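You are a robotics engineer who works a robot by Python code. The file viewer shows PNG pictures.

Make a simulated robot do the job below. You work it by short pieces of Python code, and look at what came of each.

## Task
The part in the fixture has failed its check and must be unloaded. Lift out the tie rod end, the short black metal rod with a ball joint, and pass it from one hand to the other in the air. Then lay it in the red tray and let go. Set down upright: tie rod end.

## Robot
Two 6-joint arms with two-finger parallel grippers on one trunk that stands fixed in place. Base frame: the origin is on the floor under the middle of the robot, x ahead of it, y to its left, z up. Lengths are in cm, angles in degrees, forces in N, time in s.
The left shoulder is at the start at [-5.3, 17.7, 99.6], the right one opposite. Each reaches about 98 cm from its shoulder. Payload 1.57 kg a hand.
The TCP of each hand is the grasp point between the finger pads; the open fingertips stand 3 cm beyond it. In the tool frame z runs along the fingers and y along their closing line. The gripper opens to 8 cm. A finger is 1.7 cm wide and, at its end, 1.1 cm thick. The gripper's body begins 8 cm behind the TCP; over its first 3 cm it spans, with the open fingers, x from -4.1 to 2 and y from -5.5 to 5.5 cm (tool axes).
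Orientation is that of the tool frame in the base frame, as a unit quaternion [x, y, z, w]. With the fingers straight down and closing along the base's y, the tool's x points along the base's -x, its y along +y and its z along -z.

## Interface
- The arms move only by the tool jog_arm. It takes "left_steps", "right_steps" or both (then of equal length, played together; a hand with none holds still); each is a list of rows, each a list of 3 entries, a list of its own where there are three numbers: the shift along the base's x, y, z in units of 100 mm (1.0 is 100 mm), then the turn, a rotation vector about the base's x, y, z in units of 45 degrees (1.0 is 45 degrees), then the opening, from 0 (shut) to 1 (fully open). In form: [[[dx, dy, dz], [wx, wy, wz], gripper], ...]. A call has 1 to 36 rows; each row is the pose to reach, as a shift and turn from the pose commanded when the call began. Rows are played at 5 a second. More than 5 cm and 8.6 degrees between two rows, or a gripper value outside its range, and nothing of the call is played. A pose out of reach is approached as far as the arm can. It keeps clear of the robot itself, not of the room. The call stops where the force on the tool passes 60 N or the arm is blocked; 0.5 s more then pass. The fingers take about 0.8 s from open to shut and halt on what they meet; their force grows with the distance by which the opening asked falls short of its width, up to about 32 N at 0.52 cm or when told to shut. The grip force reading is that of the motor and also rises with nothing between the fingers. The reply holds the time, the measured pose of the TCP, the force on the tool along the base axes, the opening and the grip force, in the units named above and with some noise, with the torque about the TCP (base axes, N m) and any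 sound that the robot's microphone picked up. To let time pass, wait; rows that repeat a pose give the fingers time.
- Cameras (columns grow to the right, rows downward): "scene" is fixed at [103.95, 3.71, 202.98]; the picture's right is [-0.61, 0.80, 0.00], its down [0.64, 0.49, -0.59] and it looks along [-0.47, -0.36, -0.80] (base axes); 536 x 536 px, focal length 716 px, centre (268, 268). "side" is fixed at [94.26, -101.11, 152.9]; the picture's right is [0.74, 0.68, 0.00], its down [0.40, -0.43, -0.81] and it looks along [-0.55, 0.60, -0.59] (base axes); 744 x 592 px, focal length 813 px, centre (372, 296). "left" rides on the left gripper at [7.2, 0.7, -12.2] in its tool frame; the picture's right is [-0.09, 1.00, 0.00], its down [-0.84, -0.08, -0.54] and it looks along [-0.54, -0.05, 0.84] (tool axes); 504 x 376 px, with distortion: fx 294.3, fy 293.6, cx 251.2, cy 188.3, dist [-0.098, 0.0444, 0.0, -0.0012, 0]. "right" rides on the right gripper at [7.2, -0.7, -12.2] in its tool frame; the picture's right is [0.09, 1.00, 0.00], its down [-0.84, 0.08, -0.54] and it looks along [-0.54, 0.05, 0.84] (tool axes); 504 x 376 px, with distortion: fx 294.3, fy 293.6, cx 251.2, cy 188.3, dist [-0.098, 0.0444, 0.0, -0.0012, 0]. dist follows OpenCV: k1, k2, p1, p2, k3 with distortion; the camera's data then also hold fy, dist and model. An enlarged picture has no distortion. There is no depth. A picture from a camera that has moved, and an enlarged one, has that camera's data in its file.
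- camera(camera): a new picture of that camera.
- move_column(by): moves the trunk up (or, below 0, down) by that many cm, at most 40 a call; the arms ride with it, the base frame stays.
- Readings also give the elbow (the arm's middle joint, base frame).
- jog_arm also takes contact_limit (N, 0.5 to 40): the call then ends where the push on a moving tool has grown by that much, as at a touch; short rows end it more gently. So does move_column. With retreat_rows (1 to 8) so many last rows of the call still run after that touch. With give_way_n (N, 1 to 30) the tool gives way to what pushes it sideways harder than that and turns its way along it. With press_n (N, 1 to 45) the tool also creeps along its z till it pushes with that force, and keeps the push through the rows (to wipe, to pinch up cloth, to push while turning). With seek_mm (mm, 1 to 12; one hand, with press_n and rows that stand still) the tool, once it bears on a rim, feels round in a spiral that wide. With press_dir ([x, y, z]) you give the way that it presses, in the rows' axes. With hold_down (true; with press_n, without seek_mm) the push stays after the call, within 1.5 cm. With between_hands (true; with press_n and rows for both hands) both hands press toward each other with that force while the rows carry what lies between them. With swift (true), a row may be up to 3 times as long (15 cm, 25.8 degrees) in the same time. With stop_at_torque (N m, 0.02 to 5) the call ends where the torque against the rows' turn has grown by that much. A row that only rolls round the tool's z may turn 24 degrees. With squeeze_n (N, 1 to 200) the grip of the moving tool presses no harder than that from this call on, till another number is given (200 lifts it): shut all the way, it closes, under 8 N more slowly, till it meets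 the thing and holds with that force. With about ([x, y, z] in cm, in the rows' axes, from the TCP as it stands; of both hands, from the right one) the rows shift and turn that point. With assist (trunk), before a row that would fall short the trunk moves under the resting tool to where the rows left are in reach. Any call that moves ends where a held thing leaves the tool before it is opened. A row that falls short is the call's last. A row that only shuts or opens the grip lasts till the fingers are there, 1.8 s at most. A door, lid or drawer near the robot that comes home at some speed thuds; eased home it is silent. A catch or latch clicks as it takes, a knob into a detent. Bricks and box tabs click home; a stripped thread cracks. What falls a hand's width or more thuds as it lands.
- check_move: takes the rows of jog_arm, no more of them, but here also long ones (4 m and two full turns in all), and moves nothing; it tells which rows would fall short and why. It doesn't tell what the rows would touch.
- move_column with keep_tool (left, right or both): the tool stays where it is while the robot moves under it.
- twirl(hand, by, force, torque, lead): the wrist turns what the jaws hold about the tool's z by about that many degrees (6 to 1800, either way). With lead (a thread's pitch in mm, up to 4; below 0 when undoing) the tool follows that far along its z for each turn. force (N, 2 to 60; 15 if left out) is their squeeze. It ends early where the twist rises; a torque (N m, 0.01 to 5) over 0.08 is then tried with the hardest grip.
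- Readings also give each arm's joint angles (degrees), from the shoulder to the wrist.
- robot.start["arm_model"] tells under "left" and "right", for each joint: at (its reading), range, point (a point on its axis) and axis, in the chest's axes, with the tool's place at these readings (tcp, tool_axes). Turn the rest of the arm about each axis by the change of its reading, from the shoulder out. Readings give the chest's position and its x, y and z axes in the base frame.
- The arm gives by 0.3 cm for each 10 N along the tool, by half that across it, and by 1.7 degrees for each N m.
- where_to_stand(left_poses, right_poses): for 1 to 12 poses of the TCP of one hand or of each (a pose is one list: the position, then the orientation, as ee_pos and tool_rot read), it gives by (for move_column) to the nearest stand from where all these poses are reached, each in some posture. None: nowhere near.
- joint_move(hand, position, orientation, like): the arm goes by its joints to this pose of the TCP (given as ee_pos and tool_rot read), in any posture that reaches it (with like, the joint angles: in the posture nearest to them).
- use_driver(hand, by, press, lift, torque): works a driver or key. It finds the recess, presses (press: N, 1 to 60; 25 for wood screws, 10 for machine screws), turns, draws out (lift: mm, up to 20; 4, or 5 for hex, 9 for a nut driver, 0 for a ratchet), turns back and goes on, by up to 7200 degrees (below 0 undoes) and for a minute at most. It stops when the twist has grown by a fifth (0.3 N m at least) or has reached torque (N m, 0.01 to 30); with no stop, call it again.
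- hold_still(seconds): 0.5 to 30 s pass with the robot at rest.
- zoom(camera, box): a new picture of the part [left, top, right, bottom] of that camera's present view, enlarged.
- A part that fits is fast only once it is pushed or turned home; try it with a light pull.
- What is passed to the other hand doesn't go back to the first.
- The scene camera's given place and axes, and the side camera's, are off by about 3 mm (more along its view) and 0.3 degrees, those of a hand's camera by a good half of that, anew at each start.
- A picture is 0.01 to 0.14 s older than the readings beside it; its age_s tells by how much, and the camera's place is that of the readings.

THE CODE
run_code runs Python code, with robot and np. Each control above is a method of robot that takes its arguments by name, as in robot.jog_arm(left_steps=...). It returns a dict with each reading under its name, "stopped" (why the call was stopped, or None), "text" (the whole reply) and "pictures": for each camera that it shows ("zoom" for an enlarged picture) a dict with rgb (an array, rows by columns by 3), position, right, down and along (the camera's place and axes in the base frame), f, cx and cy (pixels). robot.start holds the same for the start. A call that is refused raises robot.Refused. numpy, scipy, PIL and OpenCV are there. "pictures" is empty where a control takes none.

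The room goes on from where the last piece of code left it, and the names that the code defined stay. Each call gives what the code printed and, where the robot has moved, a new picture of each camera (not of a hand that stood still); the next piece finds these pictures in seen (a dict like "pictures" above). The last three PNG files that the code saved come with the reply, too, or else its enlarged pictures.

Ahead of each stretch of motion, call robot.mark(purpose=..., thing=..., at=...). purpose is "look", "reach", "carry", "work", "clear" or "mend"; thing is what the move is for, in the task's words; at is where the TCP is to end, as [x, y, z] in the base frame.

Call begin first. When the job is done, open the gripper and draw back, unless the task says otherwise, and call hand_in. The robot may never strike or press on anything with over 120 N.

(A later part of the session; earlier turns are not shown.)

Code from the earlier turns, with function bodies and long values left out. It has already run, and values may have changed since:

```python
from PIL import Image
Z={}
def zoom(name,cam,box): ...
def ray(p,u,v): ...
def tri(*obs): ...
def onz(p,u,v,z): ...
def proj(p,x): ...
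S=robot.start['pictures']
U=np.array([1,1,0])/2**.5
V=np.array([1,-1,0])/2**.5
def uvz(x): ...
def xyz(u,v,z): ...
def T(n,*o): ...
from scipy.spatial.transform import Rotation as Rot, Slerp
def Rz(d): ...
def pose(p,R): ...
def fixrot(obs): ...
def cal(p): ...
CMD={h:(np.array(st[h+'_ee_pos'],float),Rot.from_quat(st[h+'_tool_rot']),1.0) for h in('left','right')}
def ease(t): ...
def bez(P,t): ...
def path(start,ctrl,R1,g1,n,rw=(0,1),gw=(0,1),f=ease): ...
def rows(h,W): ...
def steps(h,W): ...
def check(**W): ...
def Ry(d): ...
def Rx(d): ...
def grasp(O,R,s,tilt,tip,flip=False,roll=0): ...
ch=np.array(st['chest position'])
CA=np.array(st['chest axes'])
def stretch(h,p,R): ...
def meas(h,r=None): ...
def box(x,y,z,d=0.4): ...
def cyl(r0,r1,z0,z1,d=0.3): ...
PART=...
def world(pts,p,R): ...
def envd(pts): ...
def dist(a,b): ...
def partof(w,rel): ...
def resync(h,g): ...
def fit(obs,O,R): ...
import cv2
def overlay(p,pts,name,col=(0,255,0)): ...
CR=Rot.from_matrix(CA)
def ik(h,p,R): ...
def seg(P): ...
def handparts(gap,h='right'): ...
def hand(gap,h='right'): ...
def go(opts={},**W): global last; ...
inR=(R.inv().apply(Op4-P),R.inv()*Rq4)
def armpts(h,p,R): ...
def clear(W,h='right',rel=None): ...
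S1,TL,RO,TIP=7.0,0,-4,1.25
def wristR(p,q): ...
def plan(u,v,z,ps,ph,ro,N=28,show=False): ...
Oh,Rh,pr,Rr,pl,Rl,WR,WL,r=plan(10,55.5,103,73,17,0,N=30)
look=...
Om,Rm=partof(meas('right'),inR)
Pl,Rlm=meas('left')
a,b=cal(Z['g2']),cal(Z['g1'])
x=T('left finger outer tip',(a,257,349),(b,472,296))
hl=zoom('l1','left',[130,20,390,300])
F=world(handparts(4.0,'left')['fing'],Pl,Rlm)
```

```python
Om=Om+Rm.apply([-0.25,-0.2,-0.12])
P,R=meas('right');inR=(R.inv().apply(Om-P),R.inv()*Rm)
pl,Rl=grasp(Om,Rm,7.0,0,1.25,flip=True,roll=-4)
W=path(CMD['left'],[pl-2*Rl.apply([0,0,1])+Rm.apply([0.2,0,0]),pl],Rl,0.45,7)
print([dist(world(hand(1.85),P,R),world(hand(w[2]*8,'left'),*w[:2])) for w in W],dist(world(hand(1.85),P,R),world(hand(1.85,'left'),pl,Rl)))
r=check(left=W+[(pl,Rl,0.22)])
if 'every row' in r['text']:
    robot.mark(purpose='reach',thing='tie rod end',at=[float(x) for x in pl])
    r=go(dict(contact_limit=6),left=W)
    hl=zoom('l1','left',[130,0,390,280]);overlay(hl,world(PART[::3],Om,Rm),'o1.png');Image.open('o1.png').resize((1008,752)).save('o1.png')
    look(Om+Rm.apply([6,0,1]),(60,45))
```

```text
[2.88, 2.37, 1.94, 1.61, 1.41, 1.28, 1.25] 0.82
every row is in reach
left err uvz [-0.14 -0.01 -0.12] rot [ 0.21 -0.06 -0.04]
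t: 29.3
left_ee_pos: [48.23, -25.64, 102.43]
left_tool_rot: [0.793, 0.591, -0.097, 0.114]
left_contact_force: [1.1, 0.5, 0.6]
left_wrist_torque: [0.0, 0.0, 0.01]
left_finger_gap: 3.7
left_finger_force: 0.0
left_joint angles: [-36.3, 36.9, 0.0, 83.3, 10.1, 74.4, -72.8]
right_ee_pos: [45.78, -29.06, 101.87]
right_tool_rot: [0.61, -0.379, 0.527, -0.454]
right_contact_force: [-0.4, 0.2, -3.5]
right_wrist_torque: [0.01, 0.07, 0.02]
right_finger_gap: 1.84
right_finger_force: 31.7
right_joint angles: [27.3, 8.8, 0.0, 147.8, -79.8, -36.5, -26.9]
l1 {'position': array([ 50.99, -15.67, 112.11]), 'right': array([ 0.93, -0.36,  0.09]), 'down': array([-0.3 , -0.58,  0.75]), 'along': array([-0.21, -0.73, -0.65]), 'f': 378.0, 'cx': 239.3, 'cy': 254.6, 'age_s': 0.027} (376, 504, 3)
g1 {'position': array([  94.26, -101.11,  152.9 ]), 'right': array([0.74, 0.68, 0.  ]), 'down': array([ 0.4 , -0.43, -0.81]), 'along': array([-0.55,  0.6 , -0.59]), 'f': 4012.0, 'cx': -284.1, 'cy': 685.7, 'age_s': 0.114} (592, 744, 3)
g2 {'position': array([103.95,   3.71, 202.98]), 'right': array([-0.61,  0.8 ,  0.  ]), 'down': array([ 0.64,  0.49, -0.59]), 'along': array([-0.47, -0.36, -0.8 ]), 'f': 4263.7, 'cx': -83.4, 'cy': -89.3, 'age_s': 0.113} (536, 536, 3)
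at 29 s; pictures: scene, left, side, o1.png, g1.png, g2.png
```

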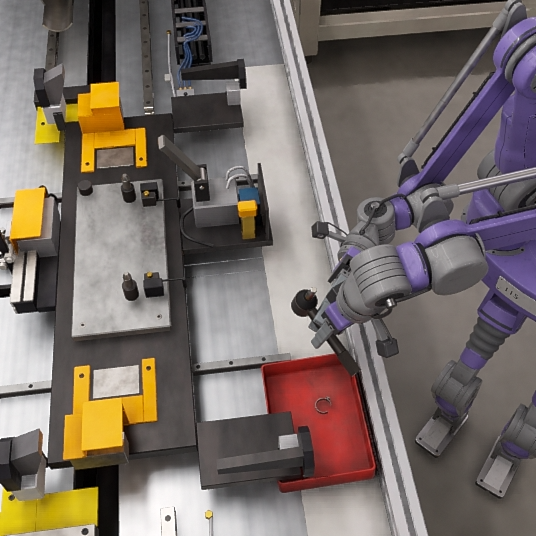

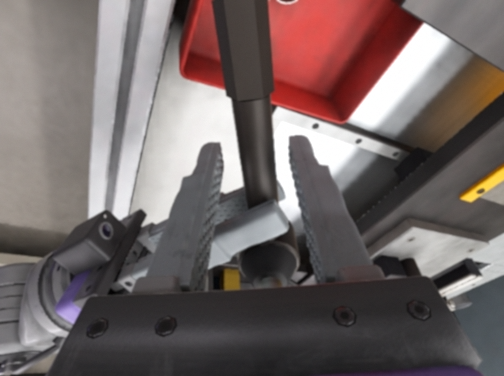

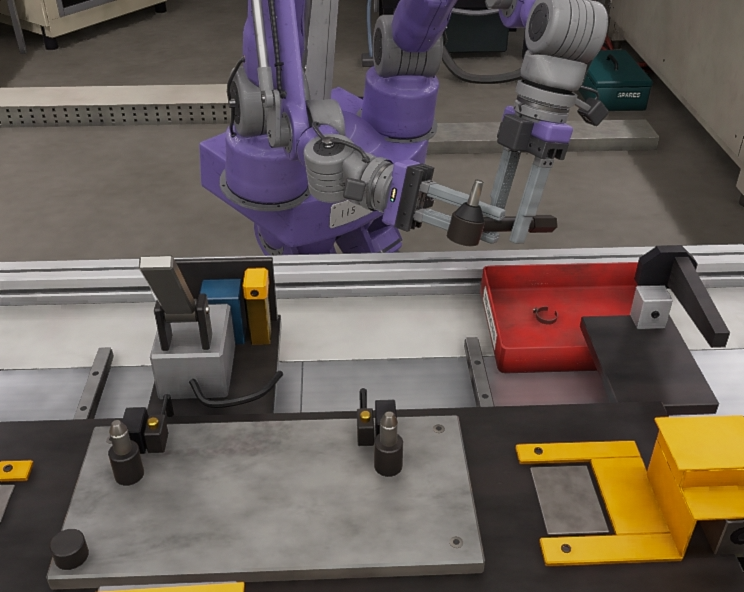

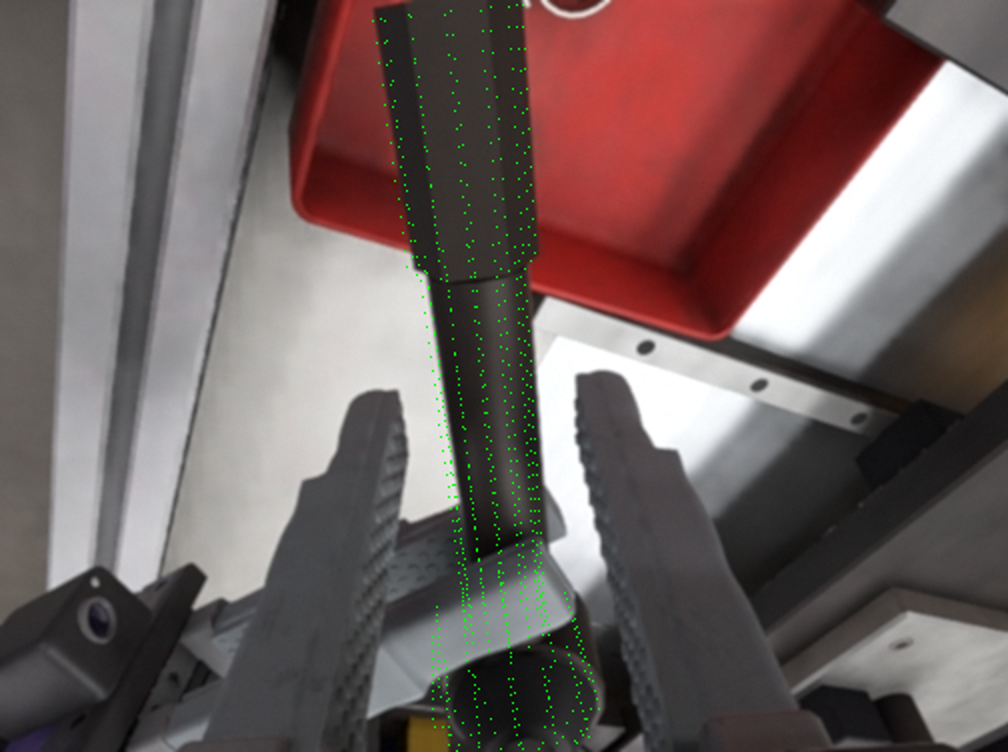

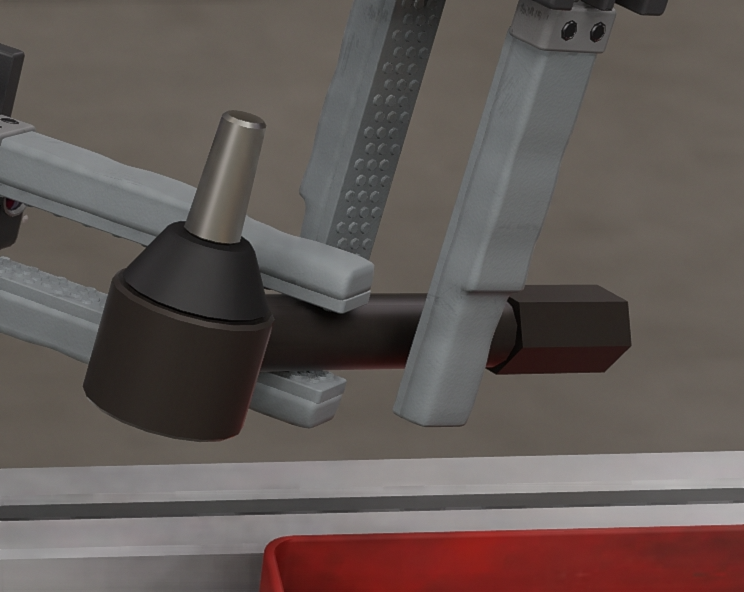

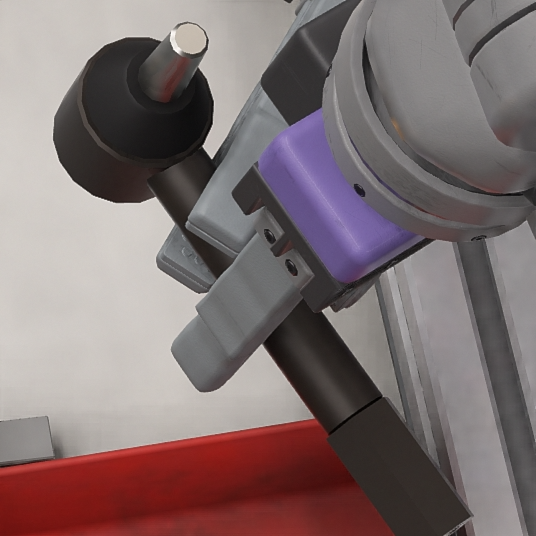

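```python
robot.mark(purpose='reach',thing='tie rod end',at=[float(x) for x in pl])
r=go(left=[(pl,Rl,0.0),(pl,Rl,0.0)])
L0=zoom('l0','left',[130,0,390,280])['rgb']
if not r['stopped'] and 1.6<r['left_finger_gap']<2.0 and r['left_finger_force']>28:
    back=pr-9*Rr.apply([0,0,1])
    robot.mark(purpose='clear',thing='tie rod end',at=[float(x) for x in back])
    r=go(right=[(pr,Rr,0.5)])
    L1=zoom('l1','left',[130,0,390,280])['rgb']
    def cmp(A,Bb):
        g0=cv2.cvtColor(A,cv2.COLOR_RGB2GRAY);g1=cv2.cvtColor(Bb,cv2.COLOR_RGB2GRAY)
        Image.fromarray(np.dstack([g0,g1,g1])).resize((1008,752)).save('cmp.png')
    cmp(L0,L1);look(Om+Rm.apply([6,0,1]),(60,50))
```

```text
left err uvz [-0.08  0.06 -0.03] rot [0.09 0.02 0.14]
t: 30.3
left_ee_pos: [48.32, -25.65, 102.52]
left_tool_rot: [0.792, 0.592, -0.096, 0.115]
left_contact_force: [1.5, -1.1, 0.0]
left_mean force: [1.29, -0.08, -0.05]
left_wrist_torque: [0.0, 0.04, 0.1]
left_finger_gap: 1.85
left_finger_force: 32.3
left_joint angles: [-36.3, 36.9, 0.0, 83.2, 10.1, 74.4, -72.7]
right_ee_pos: [45.73, -29.04, 101.87]
right_tool_rot: [0.61, -0.379, 0.527, -0.454]
right_contact_force: [-2.6, 1.3, -3.2]
right_mean force: [-1.05, 0.45, -3.52]
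right_wrist_torque: [0.0, 0.01, 0.05]
right_finger_gap: 1.84
right_finger_force: 32.4
right_joint angles: [27.3, 8.7, 0.0, 147.8, -79.8, -36.5, -26.9]
l0 {'position': array([ 51.02, -15.81, 112.15]), 'right': array([ 0.93, -0.35,  0.09]), 'down': array([-0.3 , -0.58,  0.75]), 'along': array([-0.21, -0.73, -0.65]), 'f': 378.0, 'cx': 239.3, 'cy': 254.6, 'age_s': 0.023} (376, 504, 3)
right err uvz [-0.08 -0.05 -0.06] rot [0.07 0.21 0.22]
t: 31.2
left_ee_pos: [48.26, -25.64, 102.45]
left_tool_rot: [0.793, 0.59, -0.095, 0.113]
left_contact_force: [0.1, -0.3, -0.7]
left_mean force: [0.53, -0.43, 0.04]
left_wrist_torque: [0.15, -0.01, 0.03]
left_finger_gap: 1.84
left_finger_force: 32.1
left_joint angles: [-36.4, 37.0, 0.0, 83.3, 9.9, 74.5, -72.7]
right_ee_pos: [45.78, -29.1, 101.86]
right_tool_rot: [0.612, -0.378, 0.525, -0.456]
right_contact_force: [0.3, 0.1, 0.1]
right_mean force: [-0.83, 0.65, -1.11]
right_wrist_torque: [-0.02, 0.01, 0.02]
right_finger_gap: 4.02
right_finger_force: 0.0
right_joint angles: [27.6, 9.0, 0.0, 147.7, -80.0, -37.3, -26.6]
l1 {'position': array([ 51.02, -15.71, 112.  ]), 'right': array([ 0.93, -0.36,  0.09]), 'down': array([-0.3 , -0.59,  0.75]), 'along': array([-0.21, -0.73, -0.65]), 'f': 378.0, 'cx': 239.3, 'cy': 254.6, 'age_s': 0.036} (376, 504, 3)
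g1 {'position': array([  94.26, -101.11,  152.9 ]), 'right': array([0.74, 0.68, 0.  ]), 'down': array([ 0.4 , -0.43, -0.81]), 'along': array([-0.55,  0.6 , -0.59]), 'f': 4012.0, 'cx': -284.1, 'cy': 685.7, 'age_s': 0.09} (592, 744, 3)
g2 {'position': array([103.95,   3.71, 202.98]), 'right': array([-0.61,  0.8 ,  0.  ]), 'down': array([ 0.64,  0.49, -0.59]), 'along': array([-0.47, -0.36, -0.8 ]), 'f': 3837.4, 'cx': -48.2, 'cy': -53.6, 'age_s': 0.089} (536, 536, 3)
at 31 s; pictures: scene, right, left, side, cmp.png, g1.png, g2.png
```

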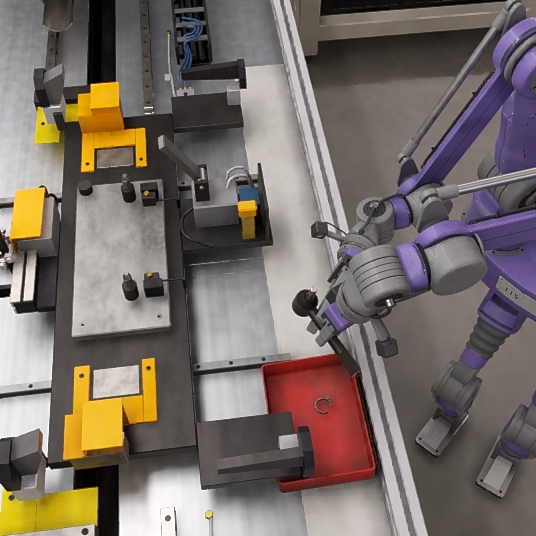

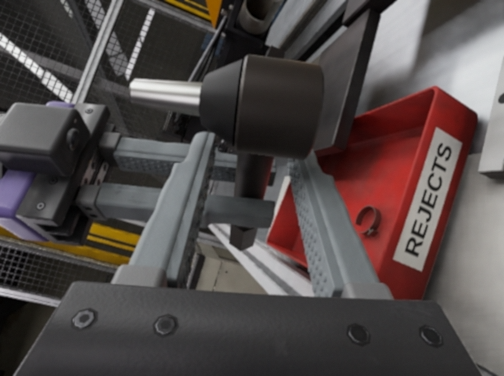

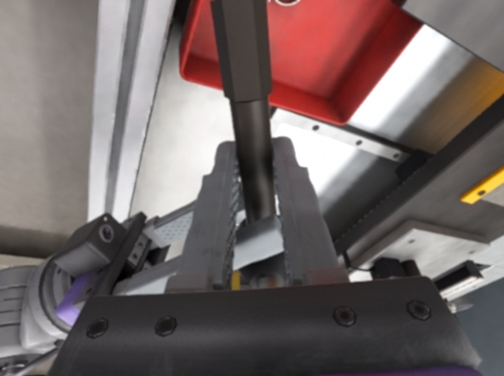

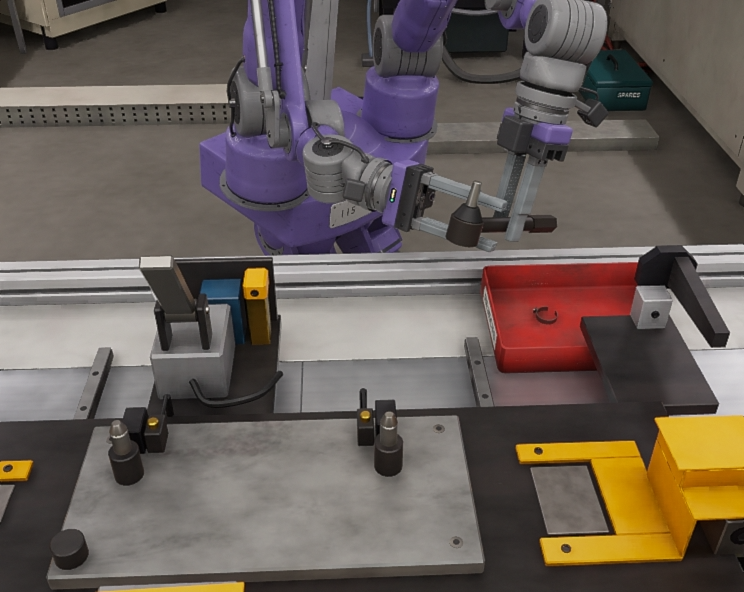

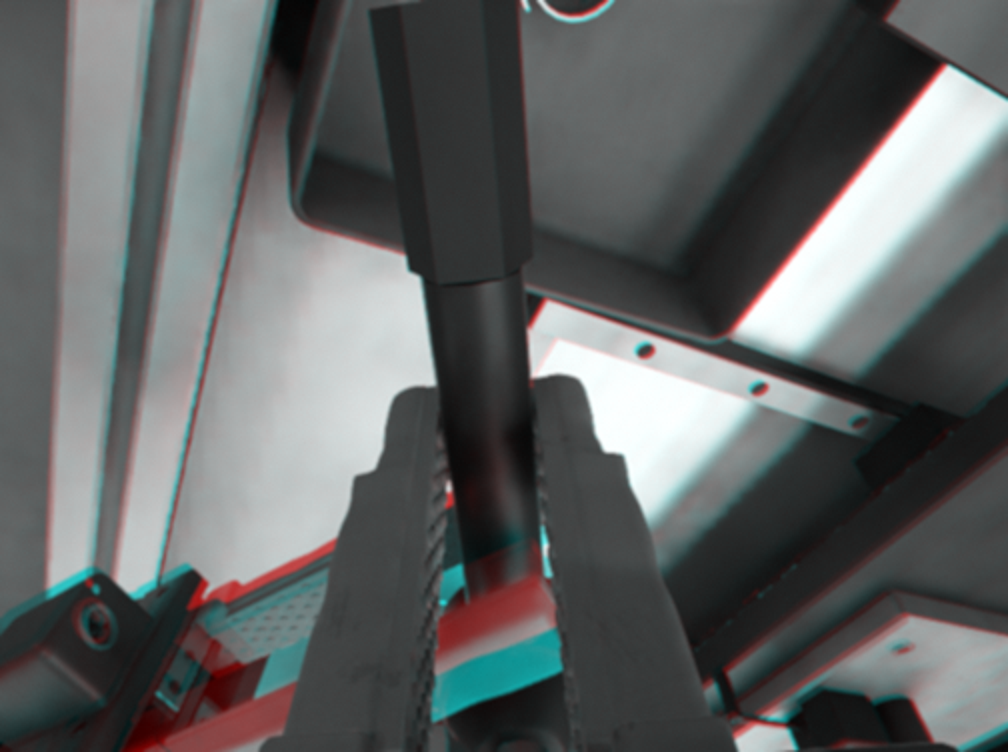

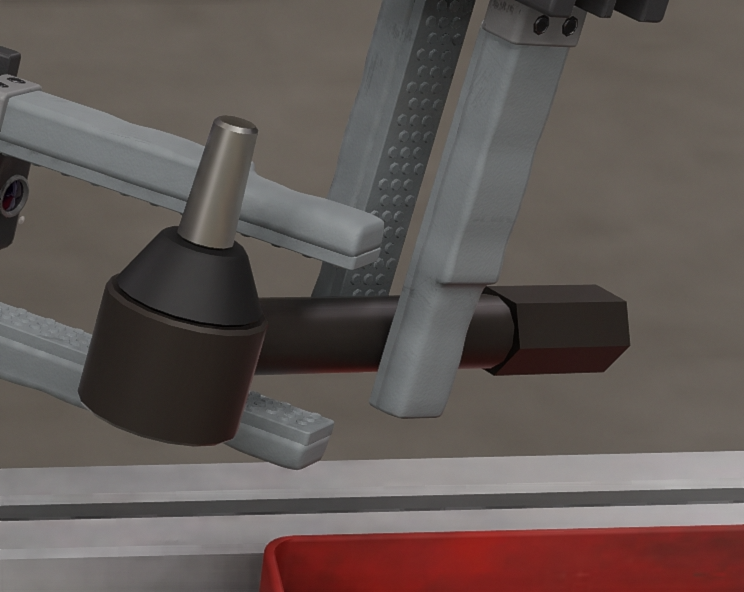

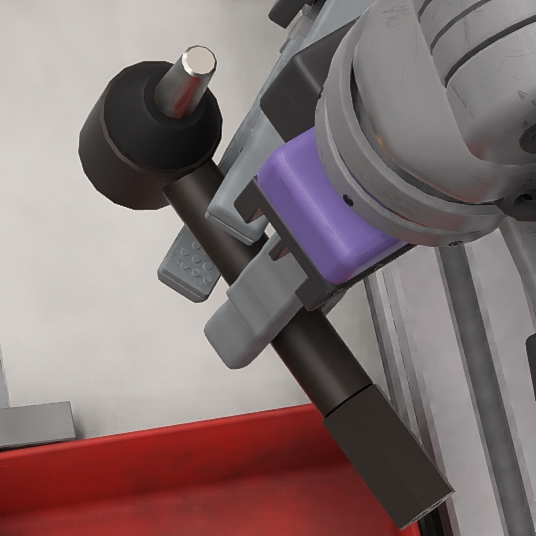

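```python
Pl=np.array([48.32,-25.65,102.52]);Rlm=Rot.from_quat([0.792,0.592,-0.096,0.115])
inL=(Rlm.inv().apply(Om-Pl),Rlm.inv()*Rm);print(inL[0],inL[1].as_matrix())
Rf=Rz(73)*Ry(4.3);Of=xyz(20.6,59.05,87.25+2.09)
Rlf=Rf*inL[1].inv();pf=Of-Rlf.apply(inL[0])
print('final',envd(world(hand(2.9,'left'),pf,Rlf)),world(hand(2.9,'left'),pf,Rlf)[:,2].min(),envd(world(PART,Of,Rf)))
zr=Rr.apply([0,0,1]);back=pr-9*zr+[0,0,1.5]
WR=path(CMD['right'],[pr-5*zr,back],Rr,0.5,7)
print(clear(WR),[dist(world(hand(4),*w[:2]),world(PART,Om,Rm)) for w in WR])
hover=pf+[0,0,1.6]
WL=path(CMD['left'],[pf+xyz(-1.5,-0.8,12.5),pf+xyz(0,-0.3,7),hover],Rlf,0.0,16,rw=(0,0.75))
print(steps('left',WL),clear(WL,'left',inL),max(ik('left',*w[:2])[1] for w in WL))
r1=check(right=WR);r2=check(left=WL+[(pf-[0,0,.5],Rlf,0.)])
if 'every row' in r1['text'] and 'every row' in r2['text'] and min(clear(WL,'left',inL).values())>1.0:
    robot.mark(purpose='clear',thing='tie rod end',at=[float(x) for x in back])
    r=go(right=WR)
    if not r['stopped']:
        robot.mark(purpose='carry',thing='tie rod end',at=[float(x) for x in pf])
        r=go(left=WL)
    L1=zoom('l1','left',[130,0,390,280])['rgb'];cmp(L0,L1);look(Of+Rf.apply([6,0,4]),(90,70))
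```

```text
[-6.91 -0.03  1.69] [[ 1.    0.    0.  ]
 [ 0.   -1.    0.07]
 [ 0.   -0.07 -1.  ]]
final {'disc': 1.2, 'bracket': 1.6, 'cube': 2.8, 'clip': 1.3, 'pin': 36.3, 'walls': 4.1, 'clamp': 36.1, 'rail': 4.4, 'sensors': 31.5, 'table': 17.4} 87.28653011159835 {'disc': 6.6, 'bracket': 1.8, 'cube': 5.5, 'clip': 1.7, 'pin': 31.5, 'walls': 1.4, 'clamp': 31.9, 'rail': 3.3, 'sensors': 26.3, 'table': 15.0}
{'disc': 16.6, 'bracket': 13.7, 'cube': 17.5, 'clip': 12.6, 'pin': 32.0, 'walls': 6.9, 'clamp': 10.3, 'rail': 4.9, 'sensors': 23.4, 'table': 20.9, 'arm': 4.0} [0.64, 0.62, 0.63, 1.49, 2.82, 3.81, 4.18]
(np.float64(1.6042521318570473), np.float64(1.6271472913633207)) {'disc': 1.2, 'bracket': 1.8, 'cube': 3.3, 'clip': 1.9, 'pin': 28.9, 'walls': 1.4, 'clamp': 21.2, 'rail': 3.1, 'sensors': 21.0, 'table': 14.9, 'arm': 7.5} 64.98513151263413
every row is in reach
every row is in reach
right err uvz [-0.07 -0.09 -0.07] rot [0.07 0.21 0.22]
t: 33.0
left_ee_pos: [48.27, -25.64, 102.47]
left_tool_rot: [0.793, 0.592, -0.095, 0.113]
left_contact_force: [-0.2, 0.1, -0.2]
left_wrist_torque: [0.14, 0.01, -0.01]
left_finger_gap: 1.84
left_finger_force: 32.6
left_joint angles: [-36.4, 37.0, 0.0, 83.3, 9.9, 74.5, -72.7]
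right_ee_pos: [36.87, -30.48, 103.68]
right_tool_rot: [0.612, -0.378, 0.525, -0.456]
right_contact_force: [0.8, 0.4, -0.1]
right_wrist_torque: [0.0, 0.0, 0.0]
right_finger_gap: 4.02
right_finger_force: 0.0
right_joint angles: [40.1, -2.9, 0.0, 147.1, -82.1, -49.6, -23.8]
left err uvz [-0.1   0.06 -0.05] rot [-0.13 -0.12 -0.01]
t: 37.0
left_ee_pos: [58.24, -20.56, 92.06]
left_tool_rot: [0.801, 0.596, -0.01, 0.051]
left_contact_force: [-0.1, -0.2, -0.3]
left_wrist_torque: [0.15, -0.03, -0.02]
left_finger_gap: 1.84
left_finger_force: 31.4
left_joint angles: [-31.1, 56.3, 0.0, 82.9, -0.9, 78.3, -76.0]
right_ee_pos: [36.86, -30.49, 103.67]
right_tool_rot: [0.612, -0.378, 0.525, -0.456]
right_contact_force: [0.2, 0.0, 0.1]
right_wrist_torque: [-0.04, 0.03, -0.01]
right_finger_gap: 4.02
right_finger_force: 0.0
right_joint angles: [40.1, -2.9, 0.0, 147.2, -82.1, -49.7, -23.8]
l1 {'position': array([ 60.4 , -12.69, 103.83]), 'right': array([ 0.93, -0.37,  0.07]), 'down': array([-0.34, -0.73,  0.6 ]), 'along': array([-0.17, -0.58, -0.8 ]), 'f': 378.0, 'cx': 239.3, 'cy': 254.6, 'age_s': 0.031} (376, 504, 3)
g1 {'position': array([  94.26, -101.11,  152.9 ]), 'right': array([0.74, 0.68, 0.  ]), 'down': array([ 0.4 , -0.43, -0.81]), 'along': array([-0.55,  0.6 , -0.59]), 'f': 2674.7, 'cx': -341.7, 'cy': 312.4, 'age_s': 0.118} (592, 744, 3)
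g2 {'position': array([103.95,   3.71, 202.98]), 'right': array([-0.61,  0.8 ,  0.  ]), 'down': array([ 0.64,  0.49, -0.59]), 'along': array([-0.47, -0.36, -0.8 ]), 'f': 2741.0, 'cx': 84.2, 'cy': -298.6, 'age_s': 0.117} (536, 536, 3)
at 37 s; pictures: scene, right, left, side, cmp.png, g1.png, g2.png
```

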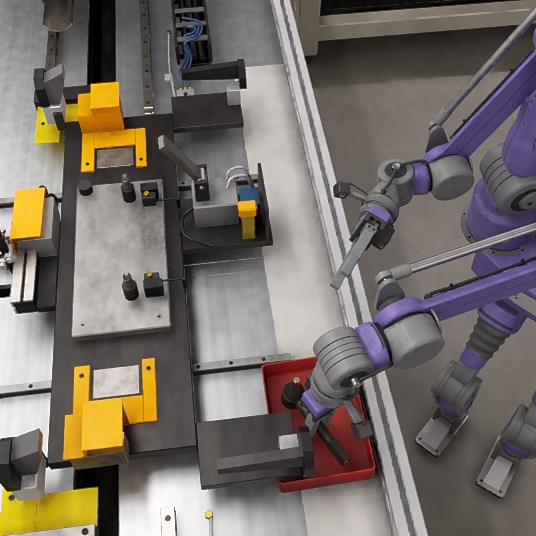

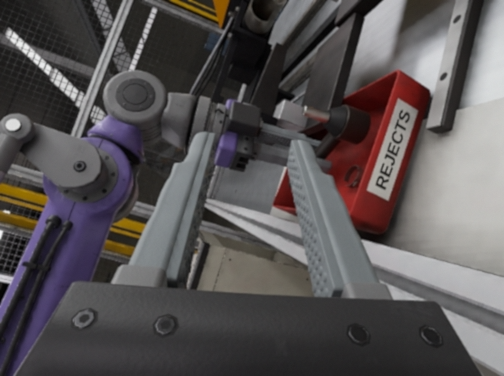

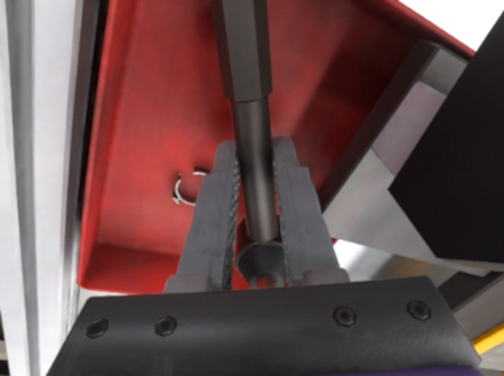

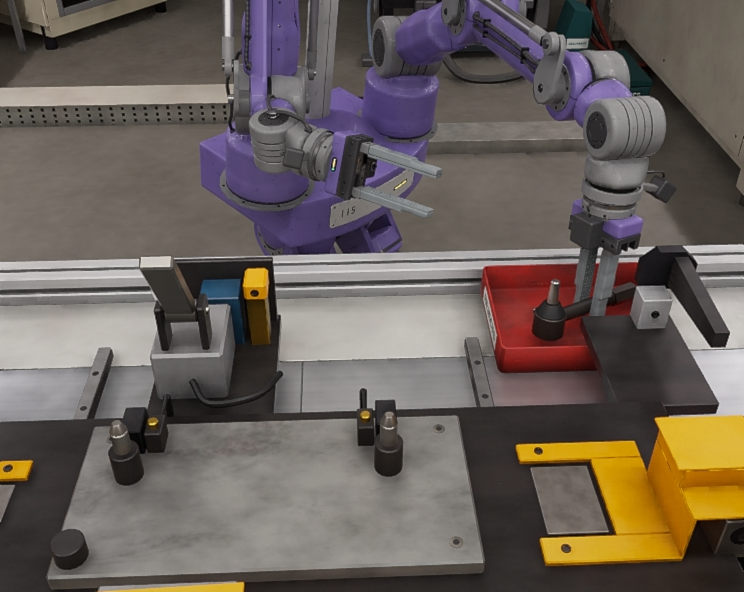

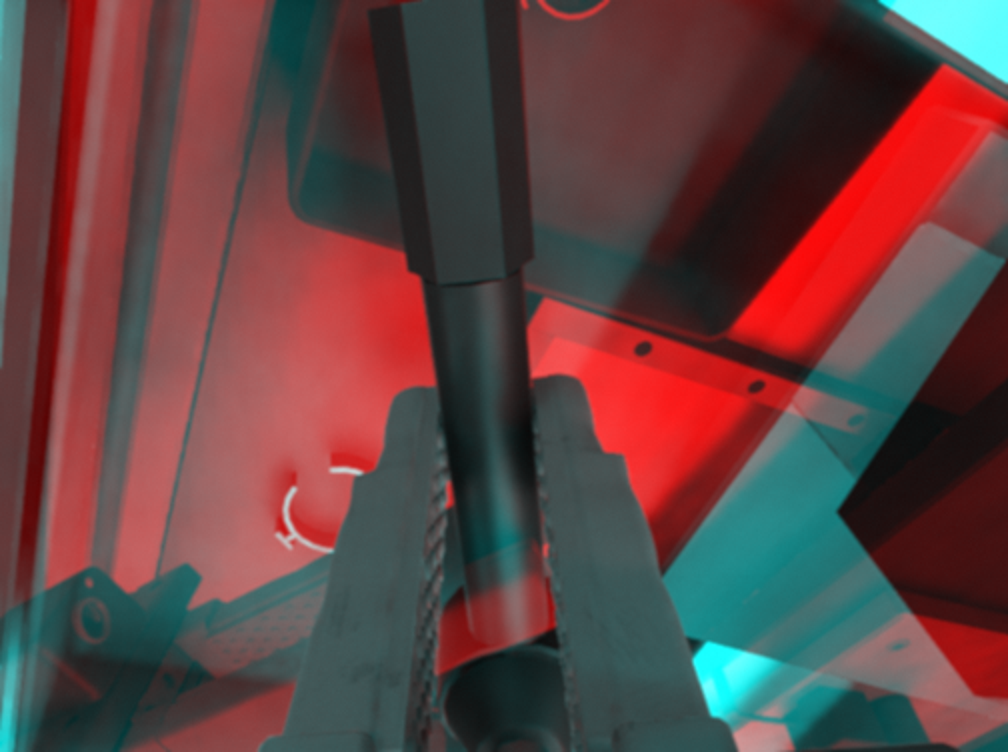

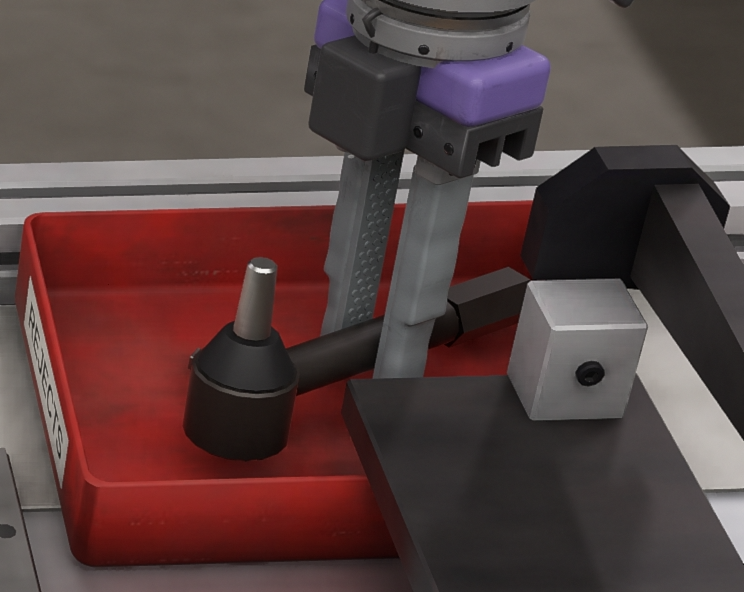

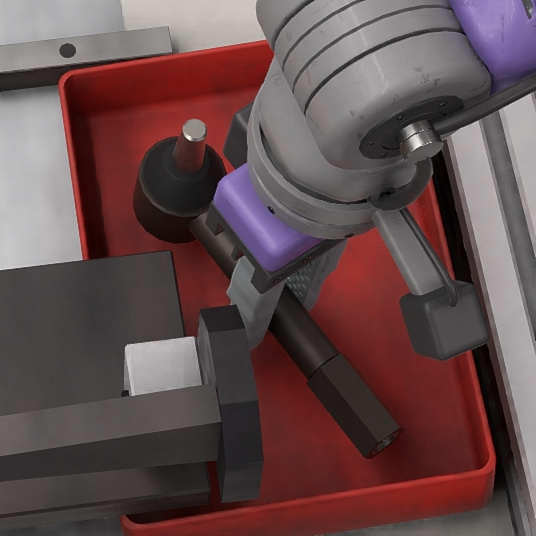

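```python
a,b=cal(Z['g2']),cal(Z['g1']);On,Rn=partof(meas('left'),inL)
x=T('stud',(a,195,130),(b,263,264));print(Rn.inv().apply(x-On))
robot.mark(purpose='carry',thing='tie rod end',at=[float(x) for x in pf])
W=[(pf+[0,0,d],Rlf,0.0) for d in(1.3,0.9,0.55,0.3,0.12,0,-0.1,-0.2,-0.3)]
r=go(dict(contact_limit=3),left=W)
print(meas('left')[0]-pf)
look(Of+Rf.apply([6,0,3]),(80,60));zoom('l1','left',[130,0,390,280])
```

```text
stud [ 56.28 -26.78  96.47] uvz [20.86 58.73 96.47] [0.05, 0.05]
[0.07 0.16 5.58]
left err uvz [-0.09  0.03  0.14] rot [-0.02 -0.1  -0.01]
t: 39.3
left_ee_pos: [58.23, -20.53, 90.35]
left_tool_rot: [0.801, 0.596, -0.01, 0.05]
left_contact_force: [-0.1, 0.1, -0.2]
left_wrist_torque: [0.15, 0.0, -0.01]
left_finger_gap: 1.84
left_finger_force: 32.2
left_joint angles: [-31.0, 56.3, 0.0, 86.0, -0.9, 78.4, -76.0]
right_ee_pos: [36.84, -30.49, 103.67]
right_tool_rot: [0.612, -0.378, 0.525, -0.456]
right_contact_force: [0.2, 0.5, -0.2]
right_wrist_torque: [-0.01, 0.01, 0.01]
right_finger_gap: 4.02
right_finger_force: 0.1
right_joint angles: [40.1, -2.9, 0.0, 147.2, -82.1, -49.7, -23.8]
stopped in row 9 (left hand): the force on the tool changed by as much as was asked; the commanded pose now lies on the row's line, as far along as the tool got
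[-0.04 -0.09 -0.16]
g1 {'position': array([  94.26, -101.11,  152.9 ]), 'right': array([0.74, 0.68, 0.  ]), 'down': array([ 0.4 , -0.43, -0.81]), 'along': array([-0.55,  0.6 , -0.59]), 'f': 3009.0, 'cx': -423.5, 'cy': 288.6, 'age_s': 0.086} (592, 744, 3)
g2 {'position': array([103.95,   3.71, 202.98]), 'right': array([-0.61,  0.8 ,  0.  ]), 'down': array([ 0.64,  0.49, -0.59]), 'along': array([-0.47, -0.36, -0.8 ]), 'f': 3197.8, 'cx': 53.6, 'cy': -402.0, 'age_s': 0.085} (536, 536, 3)
l1 {'position': array([ 60.33, -12.73, 102.01]), 'right': array([ 0.93, -0.37,  0.08]), 'down': array([-0.34, -0.73,  0.6 ]), 'along': array([-0.17, -0.58, -0.8 ]), 'f': 378.0, 'cx': 239.3, 'cy': 254.6, 'age_s': 0.032} (376, 504, 3)
at 39 s; pictures: scene, left, side, g1.png, g2.png, l1.png
```

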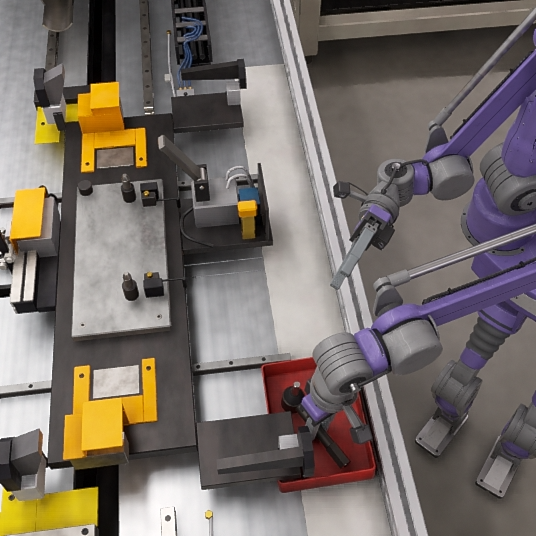

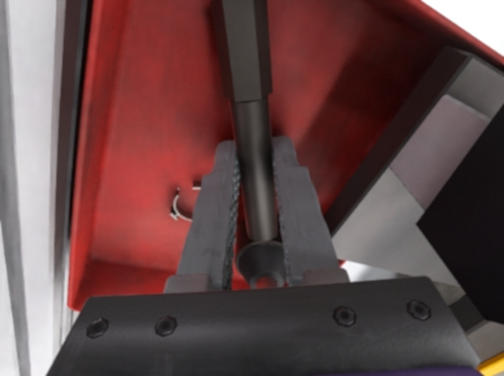

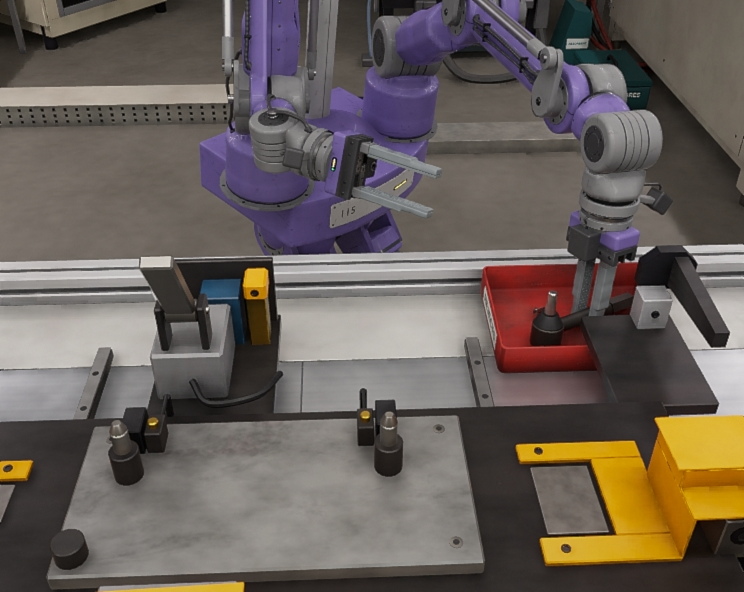

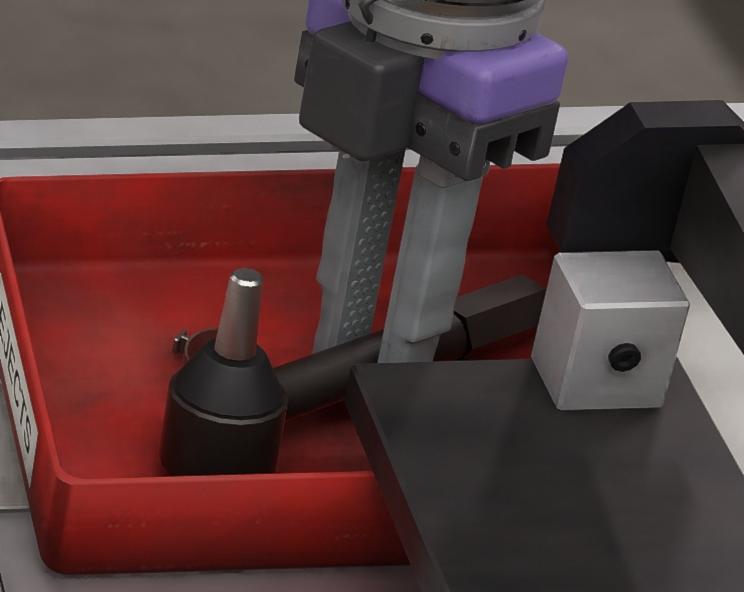

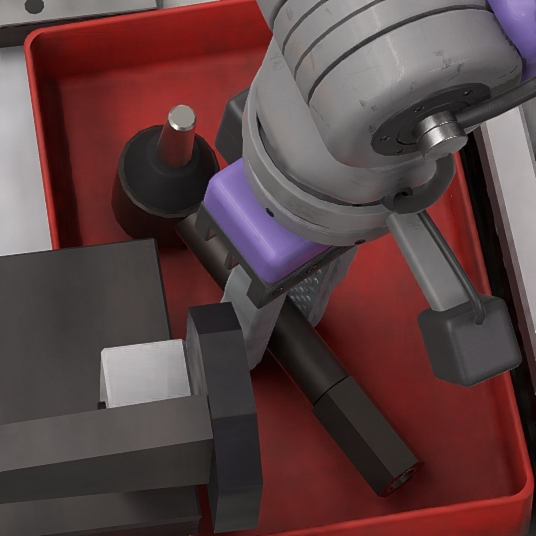

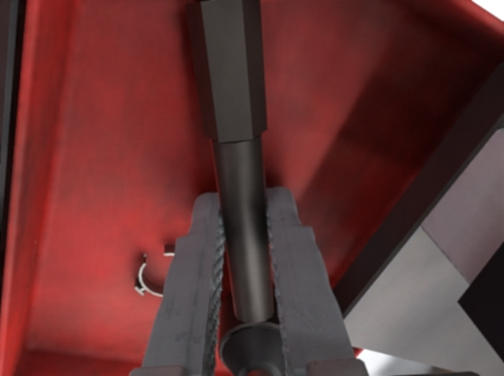

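```python
a,b=cal(Z['g2']),cal(Z['g1']);x0=T('stud',(a,182,116),(b,246,276))
p0,Ra,_=CMD['left'];On,Rn=partof(meas('left'),inL)
end=xyz(26,47,108)
W=path((p0,Ra,0.38),[p0-7*Ra.apply([0,0,1]),p0+xyz(-0.5,-3,14),end],Ra,1.0,13,gw=(0.7,1))
print(steps('left',W),clear(W,'left'),[dist(world(hand(w[2]*8,'left'),*w[:2]),world(PART,On,Rn)) for w in W],max(ik('left',*w[:2])[1] for w in W),dist(world(hand(8,'left'),end,Ra),world(hand(4),*meas('right'))))
r=check(left=W)
if 'every row' in r['text']:
    robot.mark(purpose='clear',thing='tie rod end',at=[float(x) for x in end])
    r=go(left=[(p0,Ra,0.38)]+W)
    look(Of+Rf.apply([6,0,2]),(90,75));zoom('c1b','scene',[303,385,343,425])
```

```text
stud [ 56.16 -26.85  94.77] uvz [20.73 58.7  94.77] [0.04, 0.04]
(np.float64(2.4461378184596128), np.float64(0.0)) {'disc': 1.2, 'bracket': 1.6, 'cube': 2.7, 'clip': 1.2, 'pin': 36.2, 'walls': 4.0, 'clamp': 36.1, 'rail': 4.3, 'sensors': 31.5, 'table': 17.4, 'arm': 6.199999999999999} [0.57, 0.56, 1.02, 2.51, 4.55, 6.08, 7.4, 9.06, 10.77, 12.23, 13.22, 13.78, 13.96] 64.49184843106156 15.54
every row is in reach
left err uvz [ 0.02 -0.19 -0.1 ] rot [-0.13  0.1   0.01]
t: 43.3
left_ee_pos: [51.5, -14.7, 107.9]
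left_tool_rot: [0.801, 0.596, -0.009, 0.051]
left_contact_force: [-0.5, 0.3, 1.2]
left_wrist_torque: [0.02, 0.01, -0.02]
left_finger_gap: 7.94
left_finger_force: 0.1
left_joint angles: [-30.7, 33.9, 0.0, 73.0, -0.8, 78.1, -76.3]
right_ee_pos: [36.84, -30.48, 103.68]
right_tool_rot: [0.612, -0.378, 0.525, -0.456]
right_contact_force: [0.2, 0.8, 0.2]
right_wrist_torque: [-0.01, 0.01, 0.01]
right_finger_gap: 4.02
right_finger_force: 0.0
right_joint angles: [40.1, -2.9, 0.0, 147.2, -82.1, -49.7, -23.8]
g1 {'position': array([  94.26, -101.11,  152.9 ]), 'right': array([0.74, 0.68, 0.  ]), 'down': array([ 0.4 , -0.43, -0.81]), 'along': array([-0.55,  0.6 , -0.59]), 'f': 2674.7, 'cx': -328.5, 'cy': 269.7, 'age_s': 0.07} (592, 744, 3)
g2 {'position': array([103.95,   3.71, 202.98]), 'right': array([-0.61,  0.8 ,  0.  ]), 'down': array([ 0.64,  0.49, -0.59]), 'along': array([-0.47, -0.36, -0.8 ]), 'f': 2558.2, 'cx': 100.1, 'cy': -275.1, 'age_s': 0.069} (536, 536, 3)
c1b {'position': array([103.95,   3.71, 202.98]), 'right': array([-0.61,  0.8 ,  0.  ]), 'down': array([ 0.64,  0.49, -0.59]), 'along': array([-0.47, -0.36, -0.8 ]), 'f': 9593.4, 'cx': -469.0, 'cy': -1567.8, 'age_s': 0.069} (536, 536, 3)
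at 43 s; pictures: scene, left, side, g1.png, g2.png, c1b.png
```

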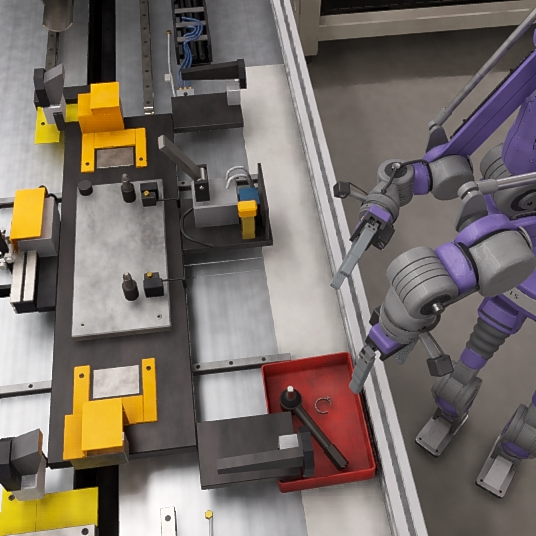

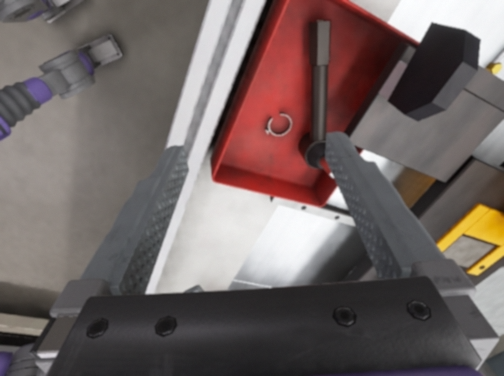

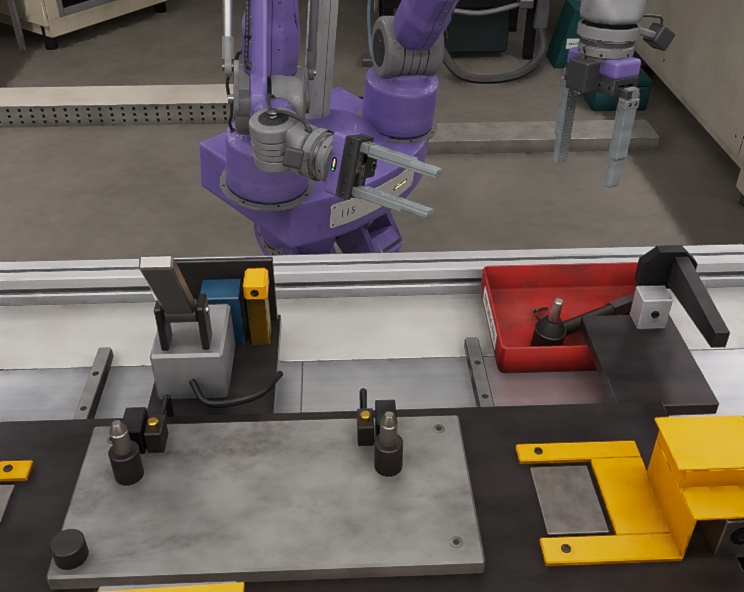

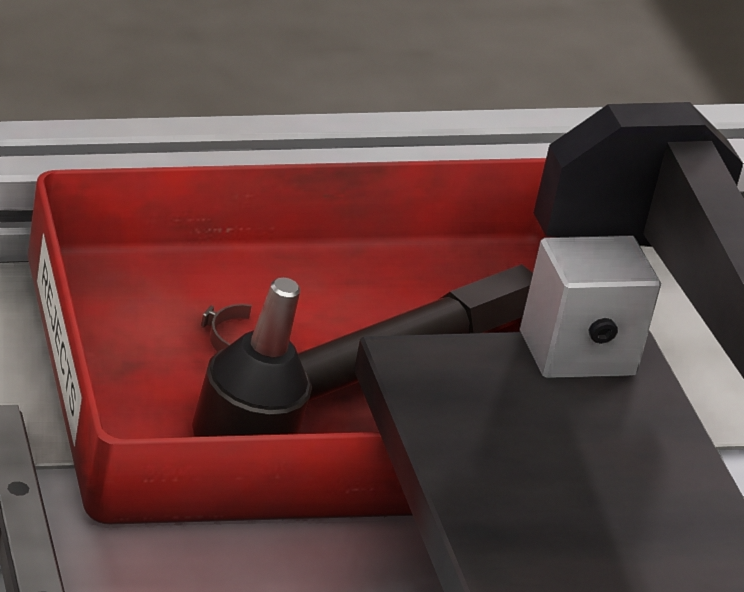

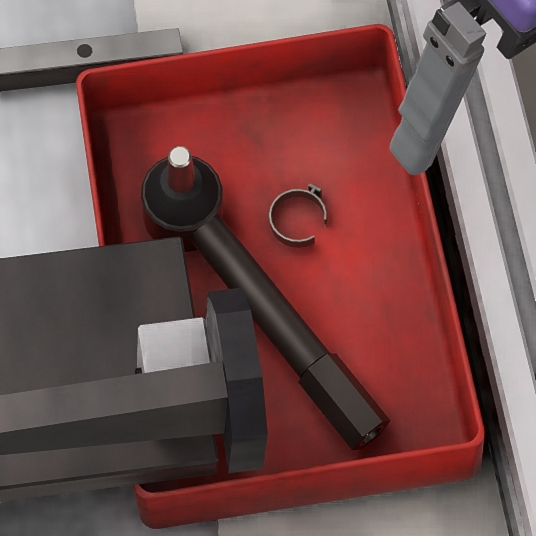

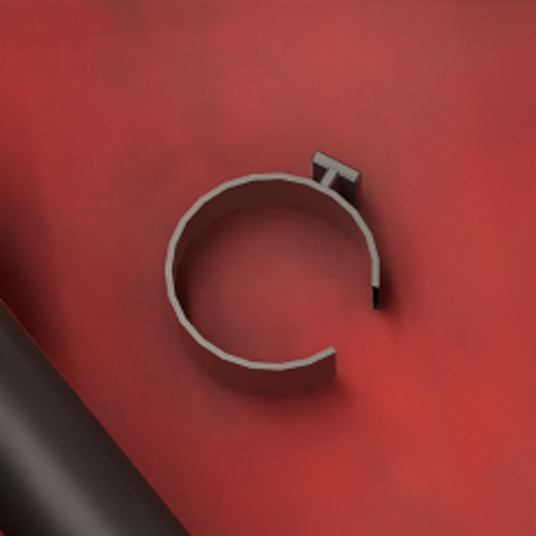

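```python
a,b=cal(Z['g2']),cal(Z['g1']);x1=T('stud',(a,180,155),(b,286,286));print('shift in part frame',Rf.inv().apply(x1-x0))
zoom('e1','scene',[268,375,358,478]);zoom('e2','side',[520,280,640,360]);zoom('e3','left',[250,5,400,185])
```

```text
stud [ 57.33 -27.32  94.36] uvz [21.22 59.86 94.36] [0.02, 0.02]
shift in part frame [-0.08 -1.26 -0.41]
e1 {'position': array([103.95,   3.71, 202.98]), 'right': array([-0.61,  0.8 ,  0.  ]), 'down': array([ 0.64,  0.49, -0.59]), 'along': array([-0.47, -0.36, -0.8 ]), 'f': 3725.6, 'cx': 33.8, 'cy': -556.8, 'age_s': 0.069} (536, 536, 3)
e2 {'position': array([  94.26, -101.11,  152.9 ]), 'right': array([0.74, 0.68, 0.  ]), 'down': array([ 0.4 , -0.43, -0.81]), 'along': array([-0.55,  0.6 , -0.59]), 'f': 5042.2, 'cx': -917.6, 'cy': 147.2, 'age_s': 0.07} (592, 744, 3)
e3 {'position': array([ 53.68,  -6.94, 119.64]), 'right': array([ 0.93, -0.37,  0.08]), 'down': array([-0.34, -0.73,  0.6 ]), 'along': array([-0.17, -0.58, -0.8 ]), 'f': 583.7, 'cx': 97.7, 'cy': 382.9, 'age_s': 0.017} (376, 504, 3)
at 43 s; pictures: e1.png, e2.png, e3.png
```

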